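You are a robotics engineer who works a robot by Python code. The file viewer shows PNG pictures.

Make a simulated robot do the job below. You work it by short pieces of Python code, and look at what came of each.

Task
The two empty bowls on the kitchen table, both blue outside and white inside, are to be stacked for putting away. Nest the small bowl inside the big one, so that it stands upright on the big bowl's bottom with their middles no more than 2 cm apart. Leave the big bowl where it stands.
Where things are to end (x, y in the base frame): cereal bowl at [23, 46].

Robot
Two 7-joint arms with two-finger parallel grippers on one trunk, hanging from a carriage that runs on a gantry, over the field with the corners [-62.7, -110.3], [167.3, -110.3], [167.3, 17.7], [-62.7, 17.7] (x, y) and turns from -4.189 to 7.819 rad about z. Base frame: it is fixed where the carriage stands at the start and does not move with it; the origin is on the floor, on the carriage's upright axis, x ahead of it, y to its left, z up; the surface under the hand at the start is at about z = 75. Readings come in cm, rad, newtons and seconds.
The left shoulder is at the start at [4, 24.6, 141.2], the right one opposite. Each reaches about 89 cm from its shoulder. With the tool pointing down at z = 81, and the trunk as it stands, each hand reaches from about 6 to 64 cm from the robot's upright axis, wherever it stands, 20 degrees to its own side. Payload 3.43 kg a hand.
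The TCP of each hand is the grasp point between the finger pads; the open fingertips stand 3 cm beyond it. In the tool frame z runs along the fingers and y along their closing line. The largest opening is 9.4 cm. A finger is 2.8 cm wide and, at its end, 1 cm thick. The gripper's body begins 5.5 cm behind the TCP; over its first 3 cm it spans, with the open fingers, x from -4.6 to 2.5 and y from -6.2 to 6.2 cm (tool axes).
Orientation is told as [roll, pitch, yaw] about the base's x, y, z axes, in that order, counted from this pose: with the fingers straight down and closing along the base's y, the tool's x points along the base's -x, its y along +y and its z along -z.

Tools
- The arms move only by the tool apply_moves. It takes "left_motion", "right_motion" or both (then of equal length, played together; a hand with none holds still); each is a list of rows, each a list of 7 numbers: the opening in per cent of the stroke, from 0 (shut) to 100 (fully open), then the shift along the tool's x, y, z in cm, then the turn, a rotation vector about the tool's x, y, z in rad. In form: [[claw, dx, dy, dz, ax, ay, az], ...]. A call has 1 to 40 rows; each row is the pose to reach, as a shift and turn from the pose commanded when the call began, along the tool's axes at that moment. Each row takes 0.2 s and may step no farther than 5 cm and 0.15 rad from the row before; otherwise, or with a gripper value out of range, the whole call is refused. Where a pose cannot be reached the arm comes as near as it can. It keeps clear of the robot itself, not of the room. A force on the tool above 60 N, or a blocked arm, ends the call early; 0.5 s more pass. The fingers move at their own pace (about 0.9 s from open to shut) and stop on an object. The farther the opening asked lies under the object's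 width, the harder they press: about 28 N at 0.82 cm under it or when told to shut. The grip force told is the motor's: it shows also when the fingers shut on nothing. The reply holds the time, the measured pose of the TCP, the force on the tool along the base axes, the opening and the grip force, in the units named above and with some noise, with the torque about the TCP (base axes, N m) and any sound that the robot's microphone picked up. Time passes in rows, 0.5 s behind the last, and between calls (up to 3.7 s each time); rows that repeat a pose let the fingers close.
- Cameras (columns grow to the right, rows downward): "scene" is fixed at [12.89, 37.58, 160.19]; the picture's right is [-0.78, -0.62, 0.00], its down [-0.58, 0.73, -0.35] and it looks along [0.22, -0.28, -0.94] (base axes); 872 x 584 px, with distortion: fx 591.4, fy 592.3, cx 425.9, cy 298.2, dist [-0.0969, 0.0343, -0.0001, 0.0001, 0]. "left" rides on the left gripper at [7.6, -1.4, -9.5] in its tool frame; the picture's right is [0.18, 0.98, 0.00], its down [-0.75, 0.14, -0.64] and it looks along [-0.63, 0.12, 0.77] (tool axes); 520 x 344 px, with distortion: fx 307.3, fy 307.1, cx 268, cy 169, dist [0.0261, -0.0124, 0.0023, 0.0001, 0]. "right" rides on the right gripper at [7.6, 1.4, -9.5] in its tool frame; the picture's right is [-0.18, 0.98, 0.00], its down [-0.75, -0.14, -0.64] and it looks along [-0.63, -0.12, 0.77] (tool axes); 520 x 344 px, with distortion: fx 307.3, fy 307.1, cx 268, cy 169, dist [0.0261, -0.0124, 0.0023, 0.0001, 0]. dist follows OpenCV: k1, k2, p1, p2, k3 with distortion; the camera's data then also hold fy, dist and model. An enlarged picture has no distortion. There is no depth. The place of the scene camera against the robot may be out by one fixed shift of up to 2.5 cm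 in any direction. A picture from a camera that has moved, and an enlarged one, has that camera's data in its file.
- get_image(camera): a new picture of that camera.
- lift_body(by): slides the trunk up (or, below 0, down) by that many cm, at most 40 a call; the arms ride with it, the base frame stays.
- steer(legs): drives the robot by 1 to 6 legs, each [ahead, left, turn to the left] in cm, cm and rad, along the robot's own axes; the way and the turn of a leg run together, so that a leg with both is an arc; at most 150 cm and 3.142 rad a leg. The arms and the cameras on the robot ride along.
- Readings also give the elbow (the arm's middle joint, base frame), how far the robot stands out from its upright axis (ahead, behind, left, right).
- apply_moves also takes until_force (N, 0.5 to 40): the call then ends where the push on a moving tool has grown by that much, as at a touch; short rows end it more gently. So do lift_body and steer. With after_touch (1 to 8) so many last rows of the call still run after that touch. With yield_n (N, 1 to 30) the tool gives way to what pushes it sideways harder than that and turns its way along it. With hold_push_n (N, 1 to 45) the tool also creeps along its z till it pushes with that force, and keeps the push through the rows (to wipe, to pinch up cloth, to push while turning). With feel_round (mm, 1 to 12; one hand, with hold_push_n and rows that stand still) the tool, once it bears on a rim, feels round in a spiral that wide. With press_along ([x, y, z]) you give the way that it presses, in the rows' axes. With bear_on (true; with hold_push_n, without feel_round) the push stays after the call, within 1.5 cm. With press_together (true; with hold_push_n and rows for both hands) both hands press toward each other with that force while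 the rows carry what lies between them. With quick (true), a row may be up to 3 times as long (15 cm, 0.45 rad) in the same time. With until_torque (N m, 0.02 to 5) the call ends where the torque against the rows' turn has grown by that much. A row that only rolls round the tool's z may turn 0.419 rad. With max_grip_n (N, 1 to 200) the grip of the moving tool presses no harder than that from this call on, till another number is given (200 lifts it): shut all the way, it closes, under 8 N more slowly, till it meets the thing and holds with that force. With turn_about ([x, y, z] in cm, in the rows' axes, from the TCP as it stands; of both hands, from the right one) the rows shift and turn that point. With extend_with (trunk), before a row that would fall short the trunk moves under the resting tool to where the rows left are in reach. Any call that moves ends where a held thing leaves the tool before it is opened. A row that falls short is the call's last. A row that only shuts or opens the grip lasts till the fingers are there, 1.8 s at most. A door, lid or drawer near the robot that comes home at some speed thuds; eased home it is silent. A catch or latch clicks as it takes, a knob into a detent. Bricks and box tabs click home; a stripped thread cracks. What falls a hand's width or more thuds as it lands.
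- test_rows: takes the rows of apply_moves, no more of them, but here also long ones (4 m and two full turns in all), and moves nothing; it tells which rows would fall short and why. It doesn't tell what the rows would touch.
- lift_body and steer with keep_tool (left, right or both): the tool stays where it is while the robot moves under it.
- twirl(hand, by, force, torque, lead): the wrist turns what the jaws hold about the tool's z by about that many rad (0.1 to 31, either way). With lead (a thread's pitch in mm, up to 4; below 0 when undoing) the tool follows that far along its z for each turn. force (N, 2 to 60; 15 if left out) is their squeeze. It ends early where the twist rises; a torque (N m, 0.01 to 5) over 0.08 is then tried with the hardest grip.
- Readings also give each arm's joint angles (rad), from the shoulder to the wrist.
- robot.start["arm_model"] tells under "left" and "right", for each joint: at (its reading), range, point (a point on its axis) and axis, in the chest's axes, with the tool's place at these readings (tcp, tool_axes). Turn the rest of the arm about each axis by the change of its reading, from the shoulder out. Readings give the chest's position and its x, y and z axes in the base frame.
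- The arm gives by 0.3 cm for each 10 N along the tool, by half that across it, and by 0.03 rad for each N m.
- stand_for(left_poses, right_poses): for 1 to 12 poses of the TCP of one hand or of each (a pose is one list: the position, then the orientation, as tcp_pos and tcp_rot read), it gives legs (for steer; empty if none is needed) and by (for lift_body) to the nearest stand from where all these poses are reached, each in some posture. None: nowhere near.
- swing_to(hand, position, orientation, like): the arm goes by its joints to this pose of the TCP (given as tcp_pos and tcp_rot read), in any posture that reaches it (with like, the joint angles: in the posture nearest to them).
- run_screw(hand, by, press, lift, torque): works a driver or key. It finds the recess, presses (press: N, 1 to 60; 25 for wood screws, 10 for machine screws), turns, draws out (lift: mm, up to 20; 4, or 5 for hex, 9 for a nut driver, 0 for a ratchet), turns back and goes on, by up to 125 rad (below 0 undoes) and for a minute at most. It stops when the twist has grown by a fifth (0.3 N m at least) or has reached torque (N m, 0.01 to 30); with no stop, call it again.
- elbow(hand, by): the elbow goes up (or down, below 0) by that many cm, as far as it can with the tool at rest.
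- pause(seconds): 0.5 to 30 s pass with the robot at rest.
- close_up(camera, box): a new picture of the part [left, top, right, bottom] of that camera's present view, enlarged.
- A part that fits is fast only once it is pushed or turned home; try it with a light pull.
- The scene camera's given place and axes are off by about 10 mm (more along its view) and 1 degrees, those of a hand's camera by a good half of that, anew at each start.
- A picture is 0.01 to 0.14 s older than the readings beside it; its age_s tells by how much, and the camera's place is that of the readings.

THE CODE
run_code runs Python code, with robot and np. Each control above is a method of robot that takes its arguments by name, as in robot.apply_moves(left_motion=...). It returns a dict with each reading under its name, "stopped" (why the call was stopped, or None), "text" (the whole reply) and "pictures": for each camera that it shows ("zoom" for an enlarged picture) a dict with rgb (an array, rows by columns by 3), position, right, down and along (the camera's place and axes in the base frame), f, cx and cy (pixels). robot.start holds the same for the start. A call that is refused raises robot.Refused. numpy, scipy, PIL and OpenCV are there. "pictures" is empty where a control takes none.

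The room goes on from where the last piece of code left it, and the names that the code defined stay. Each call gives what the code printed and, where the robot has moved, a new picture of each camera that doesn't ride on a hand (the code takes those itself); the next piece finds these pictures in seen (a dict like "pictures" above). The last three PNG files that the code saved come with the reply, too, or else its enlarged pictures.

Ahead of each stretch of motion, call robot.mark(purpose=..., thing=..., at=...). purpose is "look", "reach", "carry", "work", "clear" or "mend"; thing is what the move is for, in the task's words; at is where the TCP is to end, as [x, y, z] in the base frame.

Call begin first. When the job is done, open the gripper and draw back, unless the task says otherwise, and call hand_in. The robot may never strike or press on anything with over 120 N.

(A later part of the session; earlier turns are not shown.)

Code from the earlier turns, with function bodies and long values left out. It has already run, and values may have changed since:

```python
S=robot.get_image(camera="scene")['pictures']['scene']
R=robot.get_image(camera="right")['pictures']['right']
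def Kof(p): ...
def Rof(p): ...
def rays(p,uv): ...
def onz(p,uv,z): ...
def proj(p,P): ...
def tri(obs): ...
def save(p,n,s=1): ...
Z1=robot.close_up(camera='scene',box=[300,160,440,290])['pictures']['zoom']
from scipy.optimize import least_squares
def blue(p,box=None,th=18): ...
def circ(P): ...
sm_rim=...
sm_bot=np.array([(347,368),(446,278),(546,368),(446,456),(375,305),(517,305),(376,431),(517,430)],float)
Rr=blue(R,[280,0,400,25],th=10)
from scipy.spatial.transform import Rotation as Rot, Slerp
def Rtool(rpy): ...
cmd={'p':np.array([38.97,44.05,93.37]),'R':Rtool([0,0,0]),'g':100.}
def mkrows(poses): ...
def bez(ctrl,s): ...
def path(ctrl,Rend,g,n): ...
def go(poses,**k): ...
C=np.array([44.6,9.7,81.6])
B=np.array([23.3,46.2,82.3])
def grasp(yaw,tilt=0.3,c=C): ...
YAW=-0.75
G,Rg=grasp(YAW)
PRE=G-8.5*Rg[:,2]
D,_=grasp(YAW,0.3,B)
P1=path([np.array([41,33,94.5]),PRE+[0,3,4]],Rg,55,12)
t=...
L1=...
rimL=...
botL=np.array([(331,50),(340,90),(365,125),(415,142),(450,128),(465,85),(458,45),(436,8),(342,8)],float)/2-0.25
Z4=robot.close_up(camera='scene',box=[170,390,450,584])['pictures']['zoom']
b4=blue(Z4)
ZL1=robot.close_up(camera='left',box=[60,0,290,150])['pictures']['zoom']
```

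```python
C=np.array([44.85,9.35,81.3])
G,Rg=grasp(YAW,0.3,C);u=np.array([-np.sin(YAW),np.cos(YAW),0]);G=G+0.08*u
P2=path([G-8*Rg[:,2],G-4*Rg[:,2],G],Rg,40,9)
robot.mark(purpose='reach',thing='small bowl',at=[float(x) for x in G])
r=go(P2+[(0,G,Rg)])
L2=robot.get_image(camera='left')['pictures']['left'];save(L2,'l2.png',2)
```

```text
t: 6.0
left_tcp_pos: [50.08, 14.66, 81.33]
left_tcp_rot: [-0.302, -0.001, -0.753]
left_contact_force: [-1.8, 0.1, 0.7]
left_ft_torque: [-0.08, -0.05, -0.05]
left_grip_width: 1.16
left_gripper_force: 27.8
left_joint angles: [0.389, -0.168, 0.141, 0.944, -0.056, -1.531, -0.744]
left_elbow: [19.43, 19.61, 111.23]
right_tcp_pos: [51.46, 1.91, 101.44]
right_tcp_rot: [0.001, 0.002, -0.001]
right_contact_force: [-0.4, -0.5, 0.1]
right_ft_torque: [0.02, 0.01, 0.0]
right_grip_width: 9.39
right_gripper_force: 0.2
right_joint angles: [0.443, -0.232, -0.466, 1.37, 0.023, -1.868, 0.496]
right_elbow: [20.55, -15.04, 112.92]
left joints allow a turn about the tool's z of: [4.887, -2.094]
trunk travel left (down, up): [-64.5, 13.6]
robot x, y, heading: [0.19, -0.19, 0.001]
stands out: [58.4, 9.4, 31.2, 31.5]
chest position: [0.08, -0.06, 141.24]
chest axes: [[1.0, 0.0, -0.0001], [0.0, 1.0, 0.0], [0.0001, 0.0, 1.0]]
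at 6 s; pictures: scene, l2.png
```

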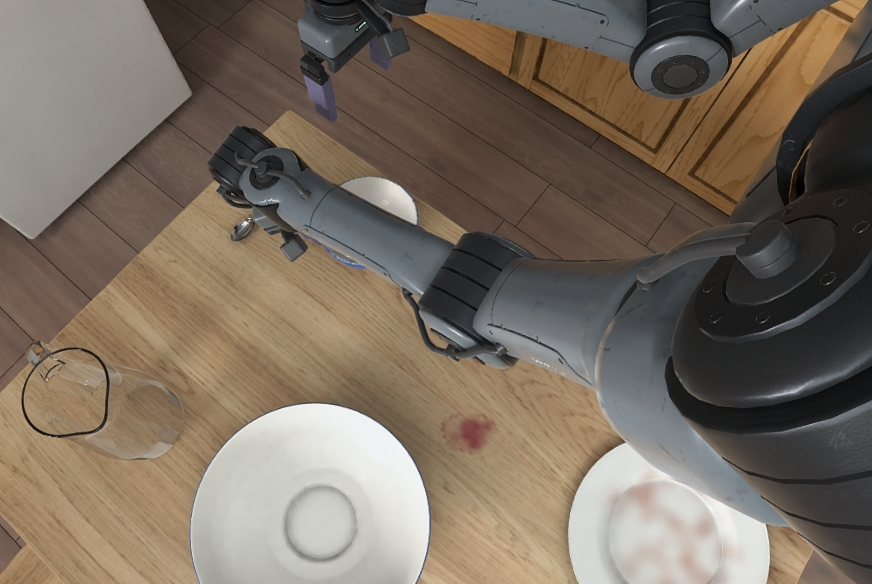

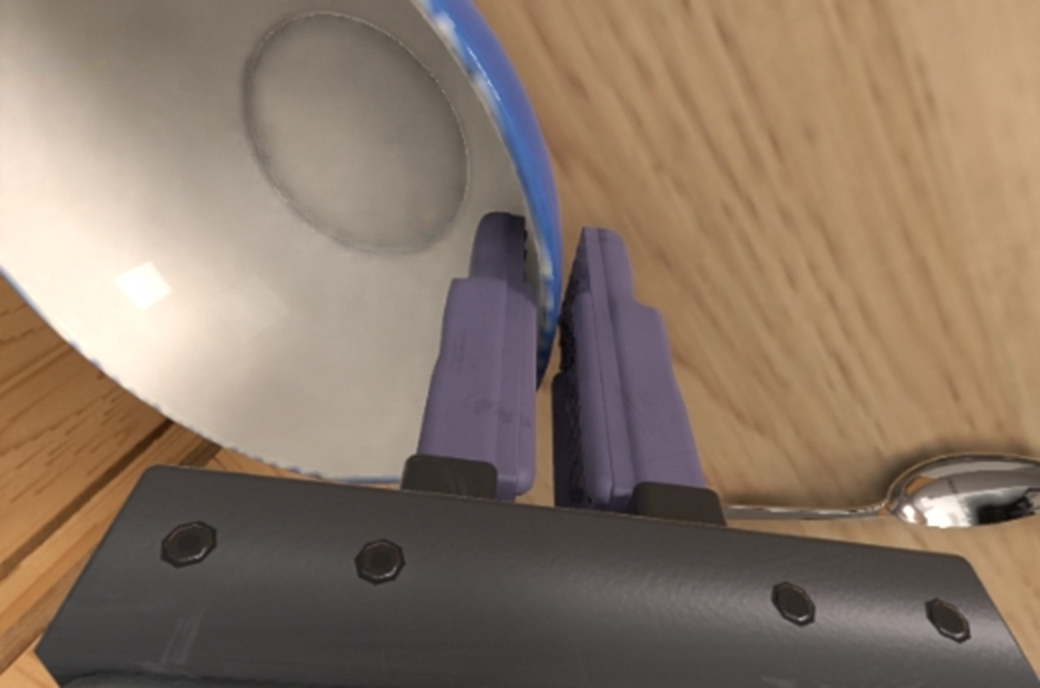

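```python
def fitbowl(obs,x0,rr=7.65,rb=3.5,dep=5.9):
    def res(x):
        n=np.array([x[3],x[4],1.]);n/=np.linalg.norm(n);out=[]
        for p,uv,kind,w in obs:
            c=x[:3]-(dep*n if kind=='b' else 0);rad=rb if kind=='b' else rr
            v=rays(p,uv);o=np.asarray(p['position']);P=o+v*(((c-o)@n)/(v@n))[:,None]
            out.append(w*(np.linalg.norm(P-c,axis=1)-rad))
        return np.concatenate(out)
    s=least_squares(res,np.r_[x0,0,0]);n=np.array([s.x[3],s.x[4],1.]);n/=np.linalg.norm(n)
    return s.x[:3],n,np.std(s.fun)
np.set_printoptions(precision=3)
print('before',fitbowl([(L1,rimL,'r',1),(L1,botL,'b',1)],C))
rim2=np.array([(0,275),(50,327),(100,370),(160,412),(230,450),(300,473),(370,483),(538,388),(553,335),(556,280),(543,210),(515,135),(480,65),(436,3)],float)/2-.25
bot2=np.array([(244,95),(260,40),(320,12),(390,38),(440,88),(468,165),(450,228),(395,253),(330,235),(270,175)],float)/2-.25
print('now',fitbowl([(L2,rim2,'r',1),(L2,bot2,'b',1)],C))
Z5=robot.close_up(camera='scene',box=[300,160,440,290])['pictures']['zoom'];save(Z5,'z5.png')
```

```text
before (array([44.771,  9.51 , 81.352]), array([-0.033, -0.005,  0.999]), np.float64(0.06881849116748066))
now (array([45.597,  9.121, 81.391]), array([ 0.036, -0.014,  0.999]), np.float64(0.03440664462603172))
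at 6 s; pictures: z5.png
```

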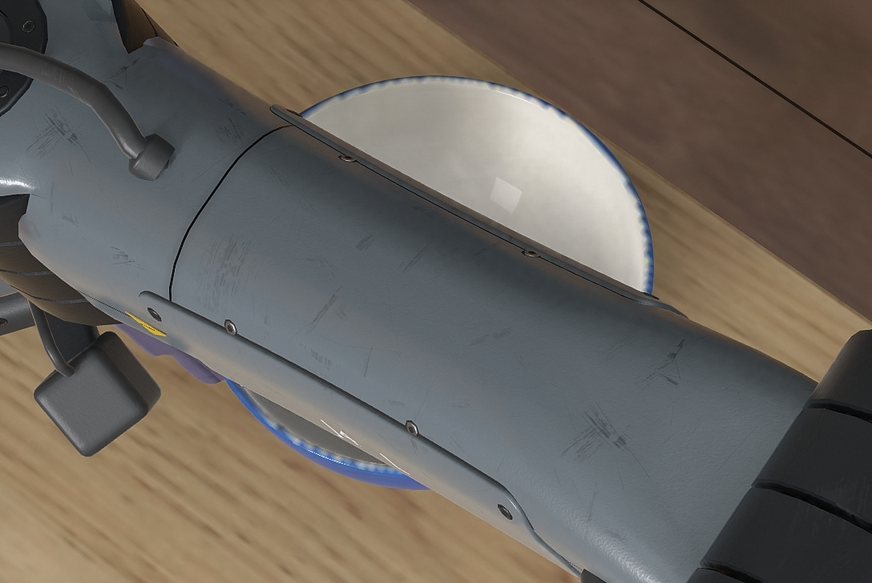

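```python
BC=np.array([23.3,46.2]);off=np.array([-4.5,-5.55])
T=np.r_[BC-off,87.5]
P3=path([G+[0,0,17],np.array([40,25,98.]),T+[0,0,13],T],Rg,0,20)
prev=cmd['p']
for g,p,_ in P3:
    print(p,round(np.linalg.norm(p-prev),1),'d big',round(np.linalg.norm(p[:2]+off-BC),1),'jug',round(np.linalg.norm(p[:2]-[52.5,52]),1));prev=p
t=robot.test_rows(left_motion=mkrows(P3+[(0,T-[0,0,6.5],Rg)]))['text'];print(t)
```

```text
[49.946 14.825 81.709] 0.4 d big 43.1 jug 37.3
[49.914 14.859 82.879] 1.2 d big 43.0 jug 37.2
[49.776 15.009 84.715] 1.8 d big 42.8 jug 37.1
[49.395 15.44  87.083] 2.4 d big 42.2 jug 36.7
[48.587 16.413 89.738] 2.9 d big 41.0 jug 35.8
[47.228 18.168 92.259] 3.4 d big 38.8 jug 34.2
[45.406 20.687 94.266] 3.7 d big 35.7 jug 32.1
[43.33  23.749 95.674] 4.0 d big 32.0 jug 29.7
[41.154 27.143 96.57 ] 4.1 d big 28.0 jug 27.3
[38.973 30.72  97.048] 4.2 d big 23.8 jug 25.2
[36.85  34.361 97.169] 4.2 d big 19.6 jug 23.6
[34.834 37.961 96.963] 4.1 d big 15.5 jug 22.6
[32.969 41.416 96.43 ] 4.0 d big 11.6 jug 22.2
[31.304 44.611 95.552] 3.7 d big 8.0 jug 22.4
[29.896 47.399 94.297] 3.4 d big 4.8 jug 23.1
[28.821 49.591 92.658] 2.9 d big 2.4 jug 23.8
[28.157 50.985 90.782] 2.4 d big 0.8 jug 24.4
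[27.873 51.592 89.067] 1.8 d big 0.2 jug 24.6
[27.805 51.74  87.909] 1.2 d big 0.0 jug 24.7
[27.8  51.75 87.5 ] 0.4 d big 0.0 jug 24.7
every row is in reach
at 6 s; pictures: scene
```

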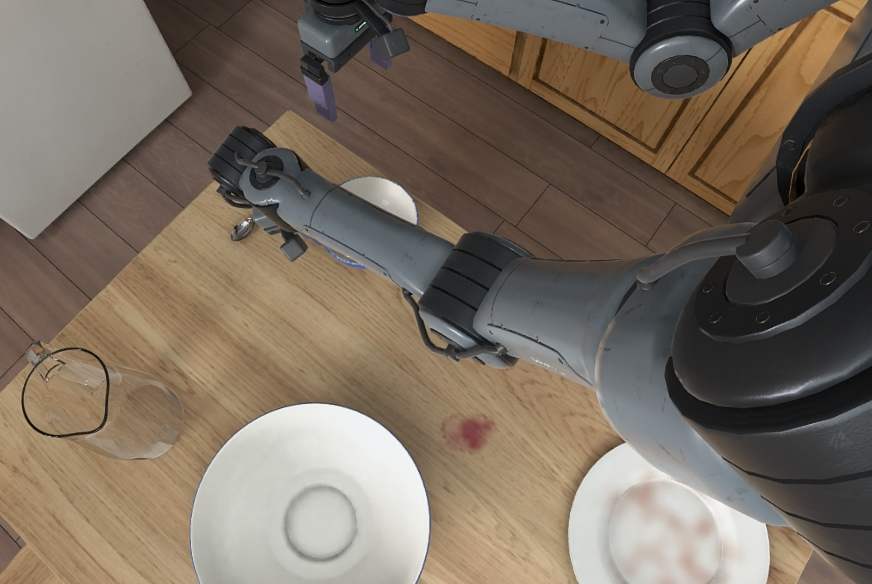

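```python
robot.mark(purpose='carry',thing='small bowl',at=[float(T[0]),float(T[1]),82.0])
r=go(P3)
L3=robot.get_image(camera='left')['pictures']['left'];save(L3,'l3.png',2)
Z6=robot.close_up(camera='scene',box=[170,390,450,584])['pictures']['zoom'];save(Z6,'z6.png')
```

```text
t: 12.9
left_tcp_pos: [27.76, 51.58, 87.49]
left_tcp_rot: [-0.295, -0.003, -0.753]
left_contact_force: [0.1, 0.3, -2.7]
left_ft_torque: [0.2, -0.17, -0.02]
left_grip_width: 1.15
left_gripper_force: 27.8
left_joint angles: [0.834, 1.312, -1.606, 1.435, -0.984, 0.155, 0.908]
left_elbow: [12.55, 56.72, 133.34]
right_tcp_pos: [51.47, 1.89, 101.45]
right_tcp_rot: [0.001, 0.002, -0.001]
right_contact_force: [0.7, -0.1, 0.3]
right_ft_torque: [0.01, 0.0, -0.01]
right_grip_width: 9.39
right_gripper_force: 0.0
right_joint angles: [0.443, -0.232, -0.466, 1.372, 0.023, -1.869, 0.496]
right_elbow: [20.79, -15.42, 112.77]
left joints allow a turn about the tool's z of: [4.014, -2.094]
trunk travel left (down, up): [-64.5, 13.6]
robot x, y, heading: [0.19, -0.19, 0.001]
stands out: [56.6, 9.4, 62.7, 31.5]
chest position: [0.02, -0.1, 141.05]
chest axes: [[1.0, 0.0, -0.0001], [0.0, 1.0, -0.0001], [0.0001, 0.0001, 1.0]]
at 13 s; pictures: scene, l3.png, z6.png
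```

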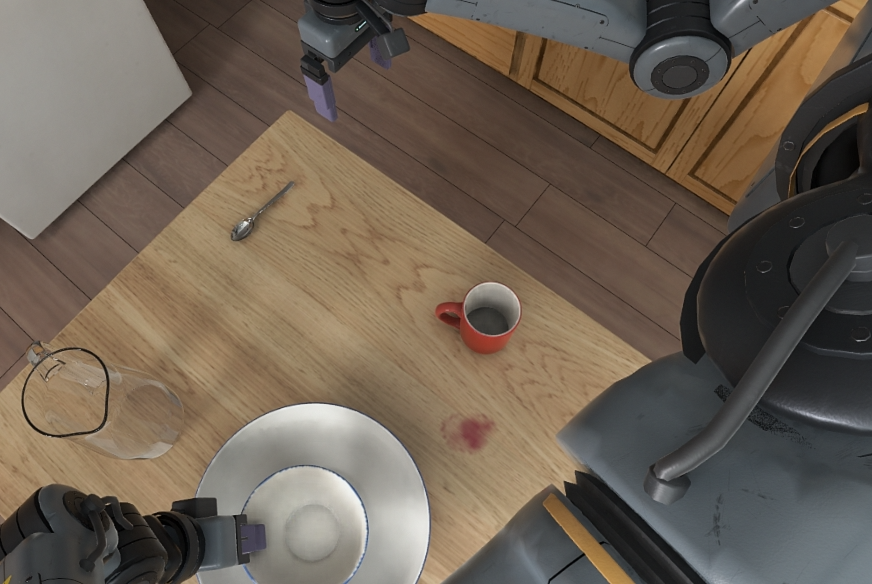

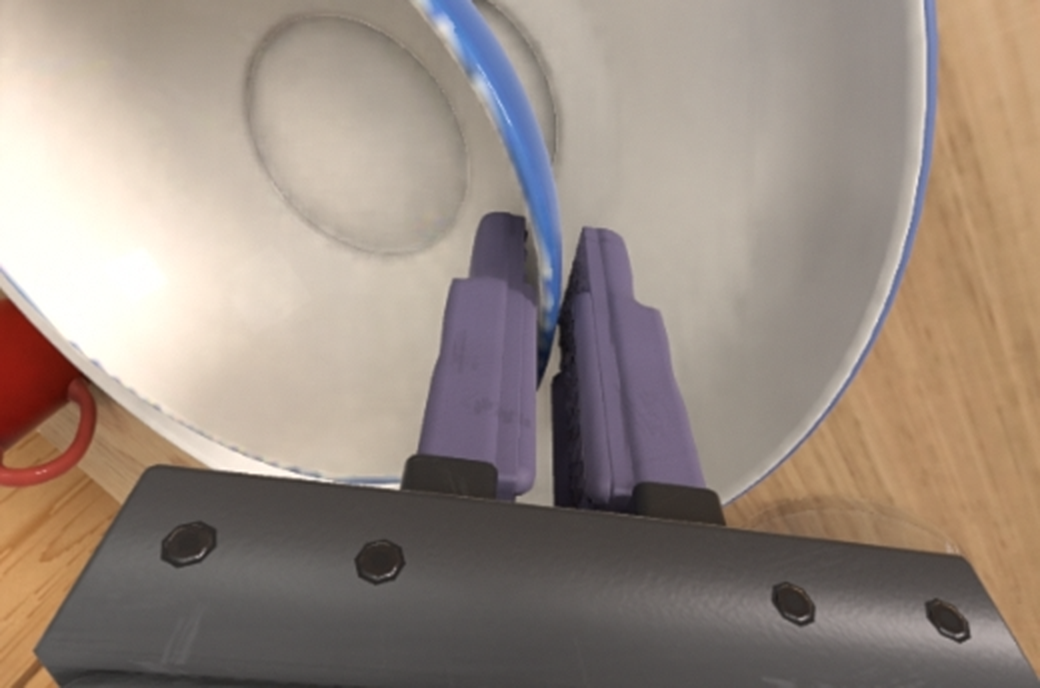

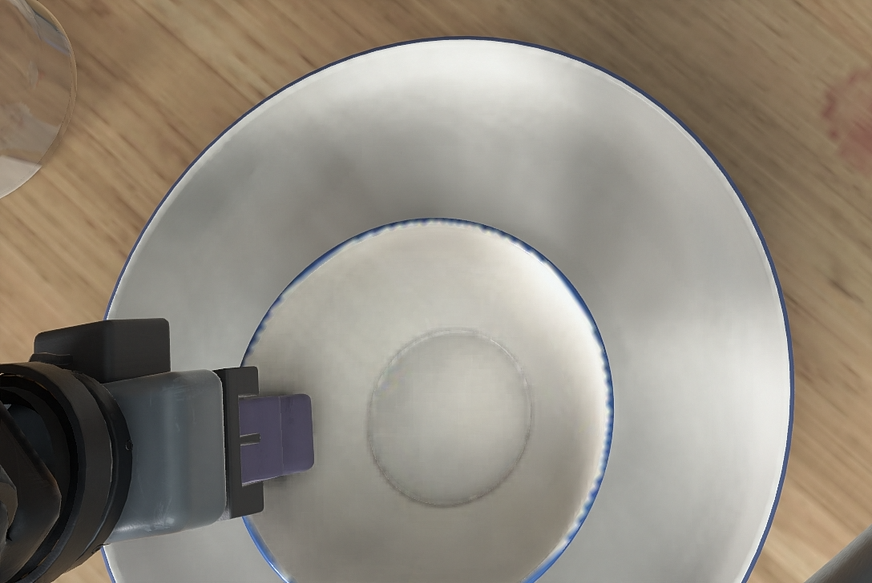

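```python
for k in ('right','down','along'): Z6[k]=S[k]
b=blue(Z6,th=25);d=np.hypot(b[:,0]-425,b[:,1]-420)
sm=b[(d>175)&(d<225)&~((b[:,0]<320)&(b[:,1]>360)&(b[:,1]<520))]
for z in (86.5,87,87.5,88): print(z,circ(onz(Z6,sm,z)))
bot6=np.array([(367,420),(452,329),(532,413),(449,506),(392,355),(510,354),(391,481),(508,477)],float)
for z in (81,81.6,82): print(z,circ(onz(Z6,bot6,z)))
print('scene',fitbowl([(Z6,sm[::20],'r',1),(Z6,bot6,'b',1)],[23,46,87.5]))
print('hand',fitbowl([(L3,rim2,'r',1),(L3,bot2,'b',1)],[23,46,87.5]))
bigL=np.array([(933,5),(934,80),(926,160),(908,250),(880,325),(840,392),(790,452),(735,498)],float)/2-.25
bigLb=np.array([(485,0),(520,30),(545,70),(557,120),(556,155)],float)/2-.25
for z in (82.5,83,83.5,84): print(z,circ(onz(L3,np.r_[bigL,[(45,190),(85,222)]],z)))
for z in (75,75.5,76): print(z,np.linalg.norm(onz(L3,bigLb,z)[:,:2]-BC,axis=1))
```

```text
86.5 (array([23.215, 47.986,  7.683]), np.float64(0.07092290099926225))
87 (array([23.145, 47.916,  7.63 ]), np.float64(0.0704416784235398))
87.5 (array([23.075, 47.845,  7.578]), np.float64(0.0699604558049005))
88 (array([23.005, 47.774,  7.526]), np.float64(0.06947923314168483))
81 (array([23.014, 47.976,  3.585]), np.float64(0.048322595438571266))
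81.6 (array([22.937, 47.898,  3.558]), np.float64(0.04795303792176465))
82 (array([22.886, 47.845,  3.54 ]), np.float64(0.0477067203626697))
scene (array([23.176, 47.926, 86.827]), array([ 0.014, -0.008,  1.   ]), np.float64(0.07513487343687025))
hand (array([23.353, 45.99 , 87.569]), array([ 0.032, -0.018,  0.999]), np.float64(0.03440060549554344))
82.5 (array([24.001, 43.483, 16.462]), np.float64(0.037608898414874546))
83 (array([23.974, 43.983, 15.893]), np.float64(0.036306229321234555))
83.5 (array([23.947, 44.482, 15.324]), np.float64(0.035003974153941436))
84 (array([23.921, 44.982, 14.755]), np.float64(0.03370211073148433))
75 [3.362 3.499 3.782 4.207 4.612]
75.5 [3.519 3.686 3.95  4.311 4.651]
76 [3.681 3.873 4.121 4.423 4.7  ]
at 13 s; pictures: none, as the robot has not moved
```

```python
Rp=Rot.from_rotvec([-0.015,-0.028,0]).as_matrix()@Rg
xy=cmd['p'][:2]+np.array([0.5,-0.8]);sl=Slerp([0,1],Rot.from_matrix([Rg,Rp]))
zs=list(np.arange(87.1,82.95,-0.5))+[82.75,82.5]+list(np.arange(82.3,80.7,-0.16))
P4=[]
for z in zs:
    e=min(1,(87.5-z)/3.5);e=e*(2-e)
    P4.append((0,np.r_[cmd['p'][:2]+e*(xy-cmd['p'][:2]),z],sl(e).as_matrix()))
robot.mark(purpose='carry',thing='small bowl',at=[float(xy[0]),float(xy[1]),81.8])
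r=go(P4,until_force=3.0)
L4=robot.get_image(camera='left')['pictures']['left'];save(L4,'l4.png',2)
Z7=robot.close_up(camera='scene',box=[170,390,450,584])['pictures']['zoom'];save(Z7,'z7.png')
```

```text
t: 16.3
left_tcp_pos: [28.21, 50.88, 82.16]
left_tcp_rot: [-0.292, -0.031, -0.75]
left_contact_force: [0.3, -0.1, -2.6]
left_ft_torque: [0.17, -0.13, 0.01]
left_grip_width: 1.15
left_gripper_force: 28.3
left_joint angles: [0.747, 1.196, -1.616, 1.285, -0.866, 0.19, 0.874]
left_elbow: [14.22, 55.05, 129.93]
right_tcp_pos: [51.47, 1.89, 101.44]
right_tcp_rot: [0.001, 0.002, -0.001]
right_contact_force: [-0.6, -0.3, -0.5]
right_ft_torque: [0.01, -0.02, -0.01]
right_grip_width: 9.39
right_gripper_force: 0.0
right_joint angles: [0.443, -0.232, -0.466, 1.372, 0.023, -1.869, 0.496]
right_elbow: [20.79, -15.42, 112.77]
left joints allow a turn about the tool's z of: [4.189, -2.269]
trunk travel left (down, up): [-64.4, 13.7]
robot x, y, heading: [0.19, -0.19, 0.001]
stands out: [56.6, 9.4, 61.4, 31.5]
chest position: [0.03, -0.1, 141.05]
chest axes: [[1.0, 0.0, 0.0], [0.0, 1.0, -0.0001], [0.0, 0.0001, 1.0]]
stopped in row 14 (left hand): the force on the tool changed by as much as was asked; the commanded pose now lies on the row's line, as far along as the tool got
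at 16 s; pictures: scene, l4.png, z7.png
```

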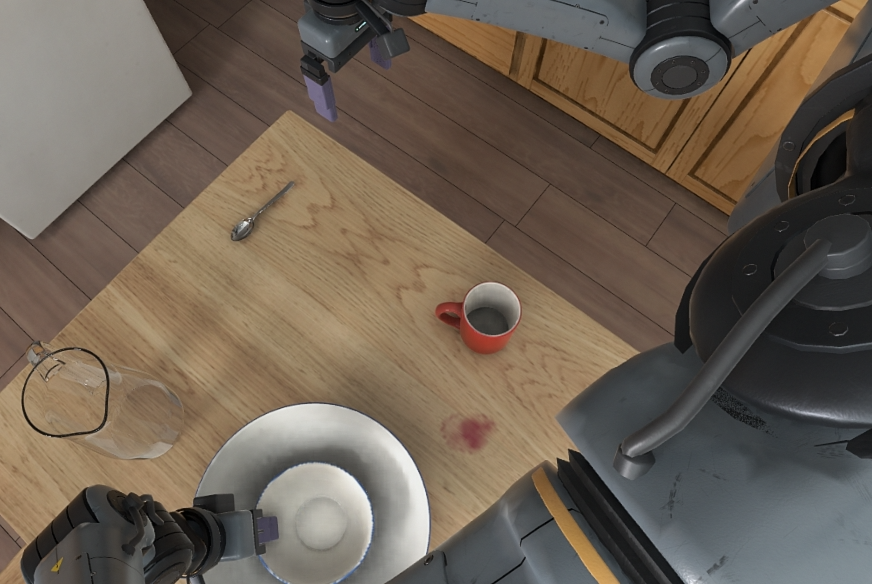

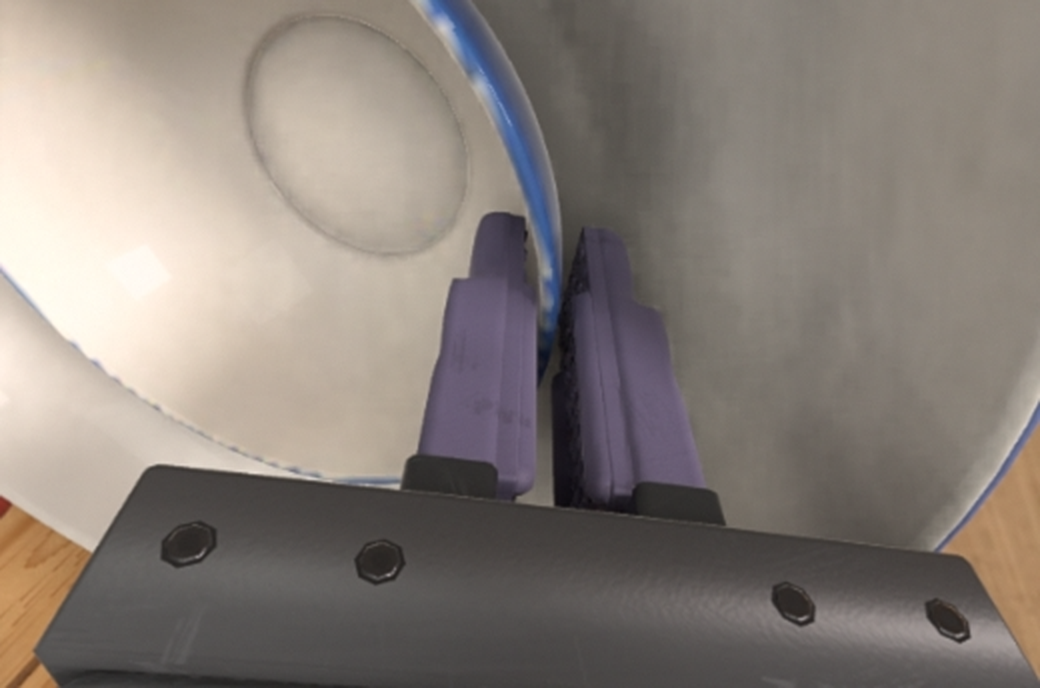

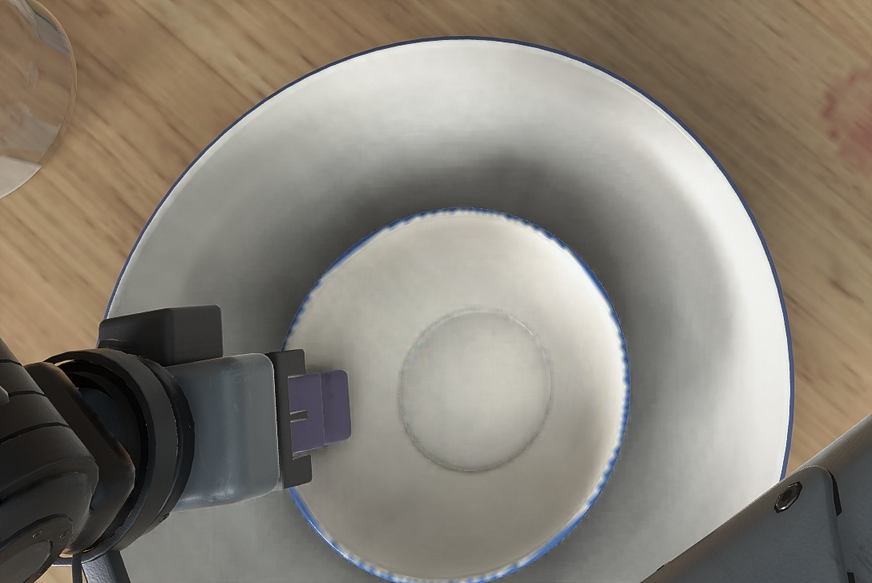

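```python
for k in ('right','down','along'): Z7[k]=S[k]
b=blue(Z7,th=25);d=np.hypot(b[:,0]-455,b[:,1]-397)
sm=b[(d>160)&(d<205)&~((b[:,0]<360)&(b[:,1]>345)&(b[:,1]<490))]
cs=circ(onz(Z7,sm,82))[0];cb=circ(onz(Z4,b4,83.4))[0];print(cs,cb)
p0=cmd['p']-[0,0,0.1];Rc=cmd['R'];keep=dict(cmd)
E=p0-8*Rc[:,2]+[0,0,9]
cmd['p']=p0;cmd['g']=30
up=path([p0-8*Rc[:,2],E],Rc,30,9);cmd.update(keep)
up=[(30+70*np.clip((p[2]-88)/(E[2]-88-1),0,1),p,Rm) for g,p,Rm in up]
P5=[(0,p0,Rc),(30,p0,Rc)]+up
t=robot.test_rows(left_motion=mkrows(P5))['text'];print(t)
if t.startswith('every row') and np.linalg.norm(cs[:2]-cb[:2])<1:
    robot.mark(purpose='clear',thing='small bowl',at=[float(x) for x in E])
    r=go(P5)
    L5=robot.get_image(camera='left')['pictures']['left'];save(L5,'l5.png',2)
    Z8=robot.close_up(camera='scene',box=[170,390,450,584])['pictures']['zoom'];save(Z8,'z8.png')
```

```text
[23.507 47.054  7.592] [23.756 47.078 14.891]
every row is in reach
t: 19.3
left_tcp_pos: [29.66, 52.87, 98.79]
left_tcp_rot: [-0.293, -0.034, -0.749]
left_contact_force: [0.4, 0.3, 0.7]
left_ft_torque: [-0.01, -0.02, -0.01]
left_grip_width: 9.4
left_gripper_force: 0.1
left_joint angles: [0.955, 1.487, -1.442, 1.614, -1.237, 0.187, 0.915]
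left_elbow: [9.16, 58.26, 138.09]
right_tcp_pos: [51.47, 1.91, 101.45]
right_tcp_rot: [0.001, 0.002, -0.001]
right_contact_force: [-0.7, 0.1, 0.3]
right_ft_torque: [0.02, 0.03, 0.03]
right_grip_width: 9.39
right_gripper_force: 0.0
right_joint angles: [0.443, -0.232, -0.466, 1.372, 0.023, -1.869, 0.496]
right_elbow: [20.79, -15.42, 112.77]
left joints allow a turn about the tool's z of: [3.84, -2.094]
trunk travel left (down, up): [-64.4, 13.7]
robot x, y, heading: [0.19, -0.19, 0.001]
stands out: [56.6, 9.4, 63.8, 31.5]
chest position: [0.03, -0.09, 141.05]
chest axes: [[1.0, 0.0, 0.0], [0.0, 1.0, 0.0], [0.0, 0.0, 1.0]]
at 19 s; pictures: scene, l5.png, z8.png
```

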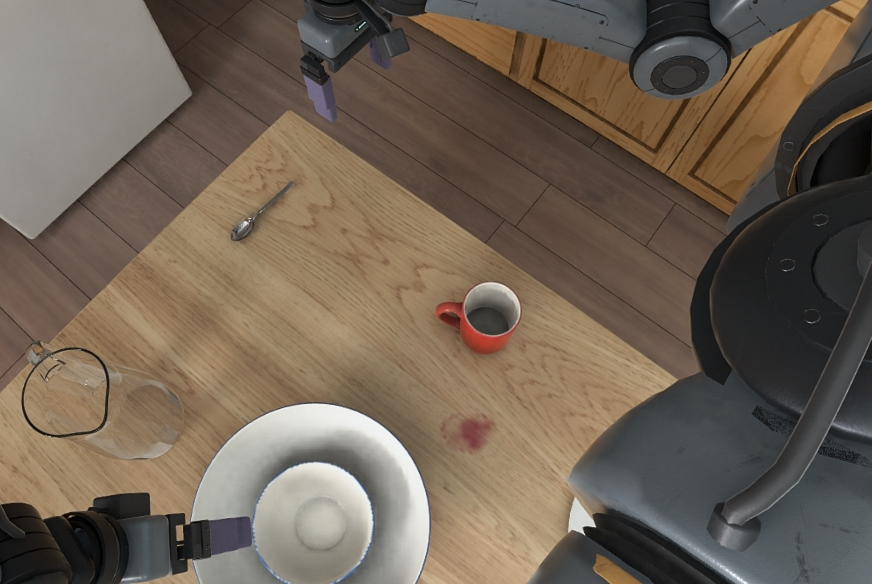

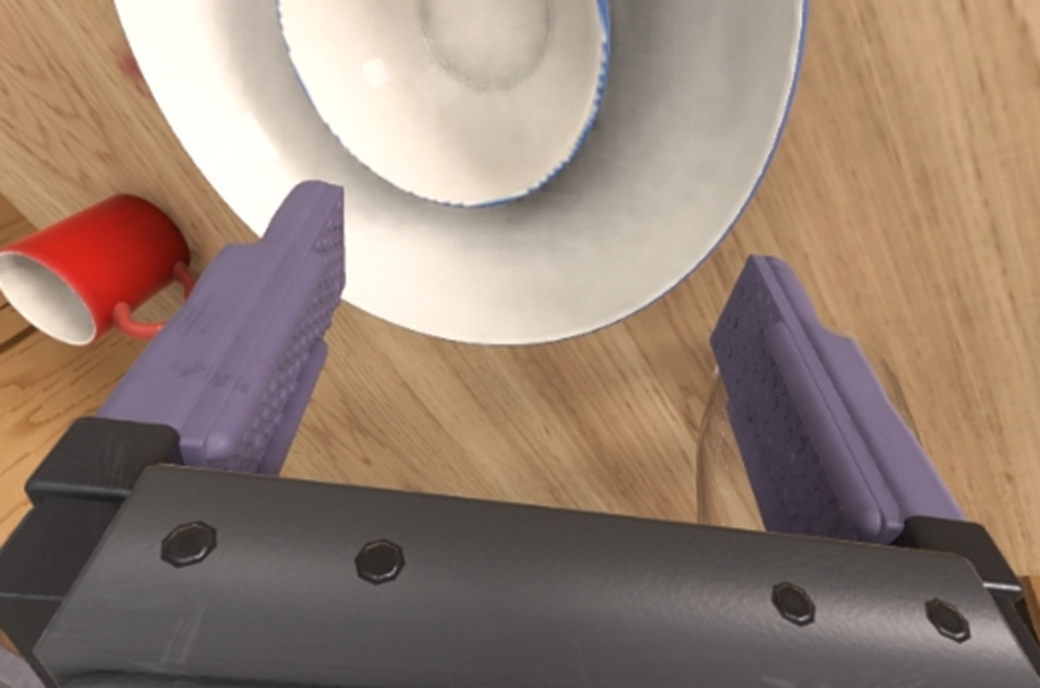

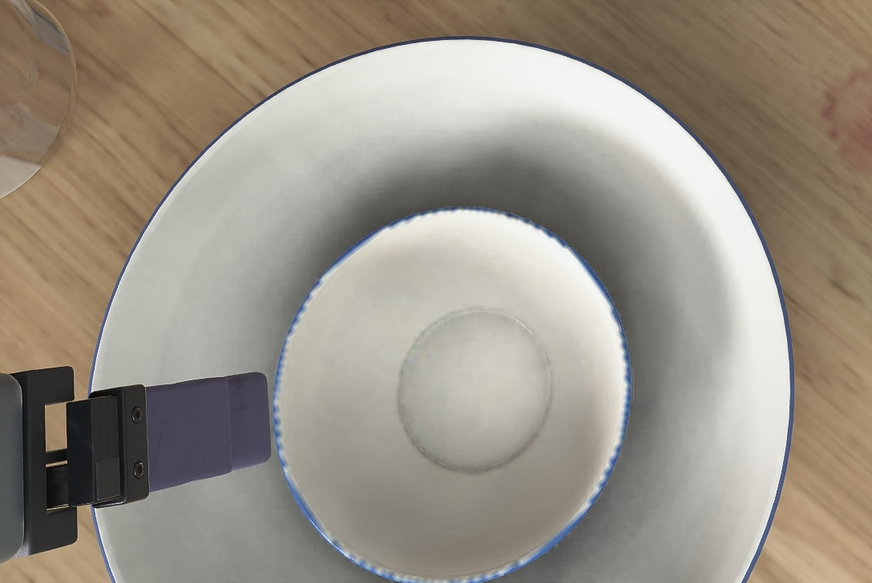

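```python
for k in ('right','down','along'): Z8[k]=S[k]
b=blue(Z8);d=np.hypot(b[:,0]-455,b[:,1]-397)
fing=(b[:,0]>100)&(b[:,0]<273)&(b[:,1]>365)&(b[:,1]<500)
sm=b[(d>160)&(d<205)&~fing];bg=b[(d>300)&~fing]
cs=circ(onz(Z8,sm,82))[0];cb2=circ(onz(Z8,bg,83.4))[0]
print('small',cs,'big',cb2,'apart',np.linalg.norm(cs[:2]-cb2[:2]),'big moved',np.linalg.norm(cb2[:2]-cb[:2]))
bot8=np.array([(399,394),(476,308),(552,386),(473,473),(421,333),(531,331),(421,449),(529,446)],float)
c,n,e=fitbowl([(Z8,sm[::20],'r',1),(Z8,bot8,'b',1)],[23,46,82]);print(c,'tilt deg',np.degrees(np.arccos(n[2])))
```

```text
small [23.518 47.004  7.597] big [23.756 47.081 14.891] apart 0.24942735922004927 big moved 0.002517438538000528
[23.583 47.064 81.393] tilt deg 0.6294796835386309
at 19 s; pictures: none, as the robot has not moved
```

Request:
hand_in()

```text
Handed in.
```

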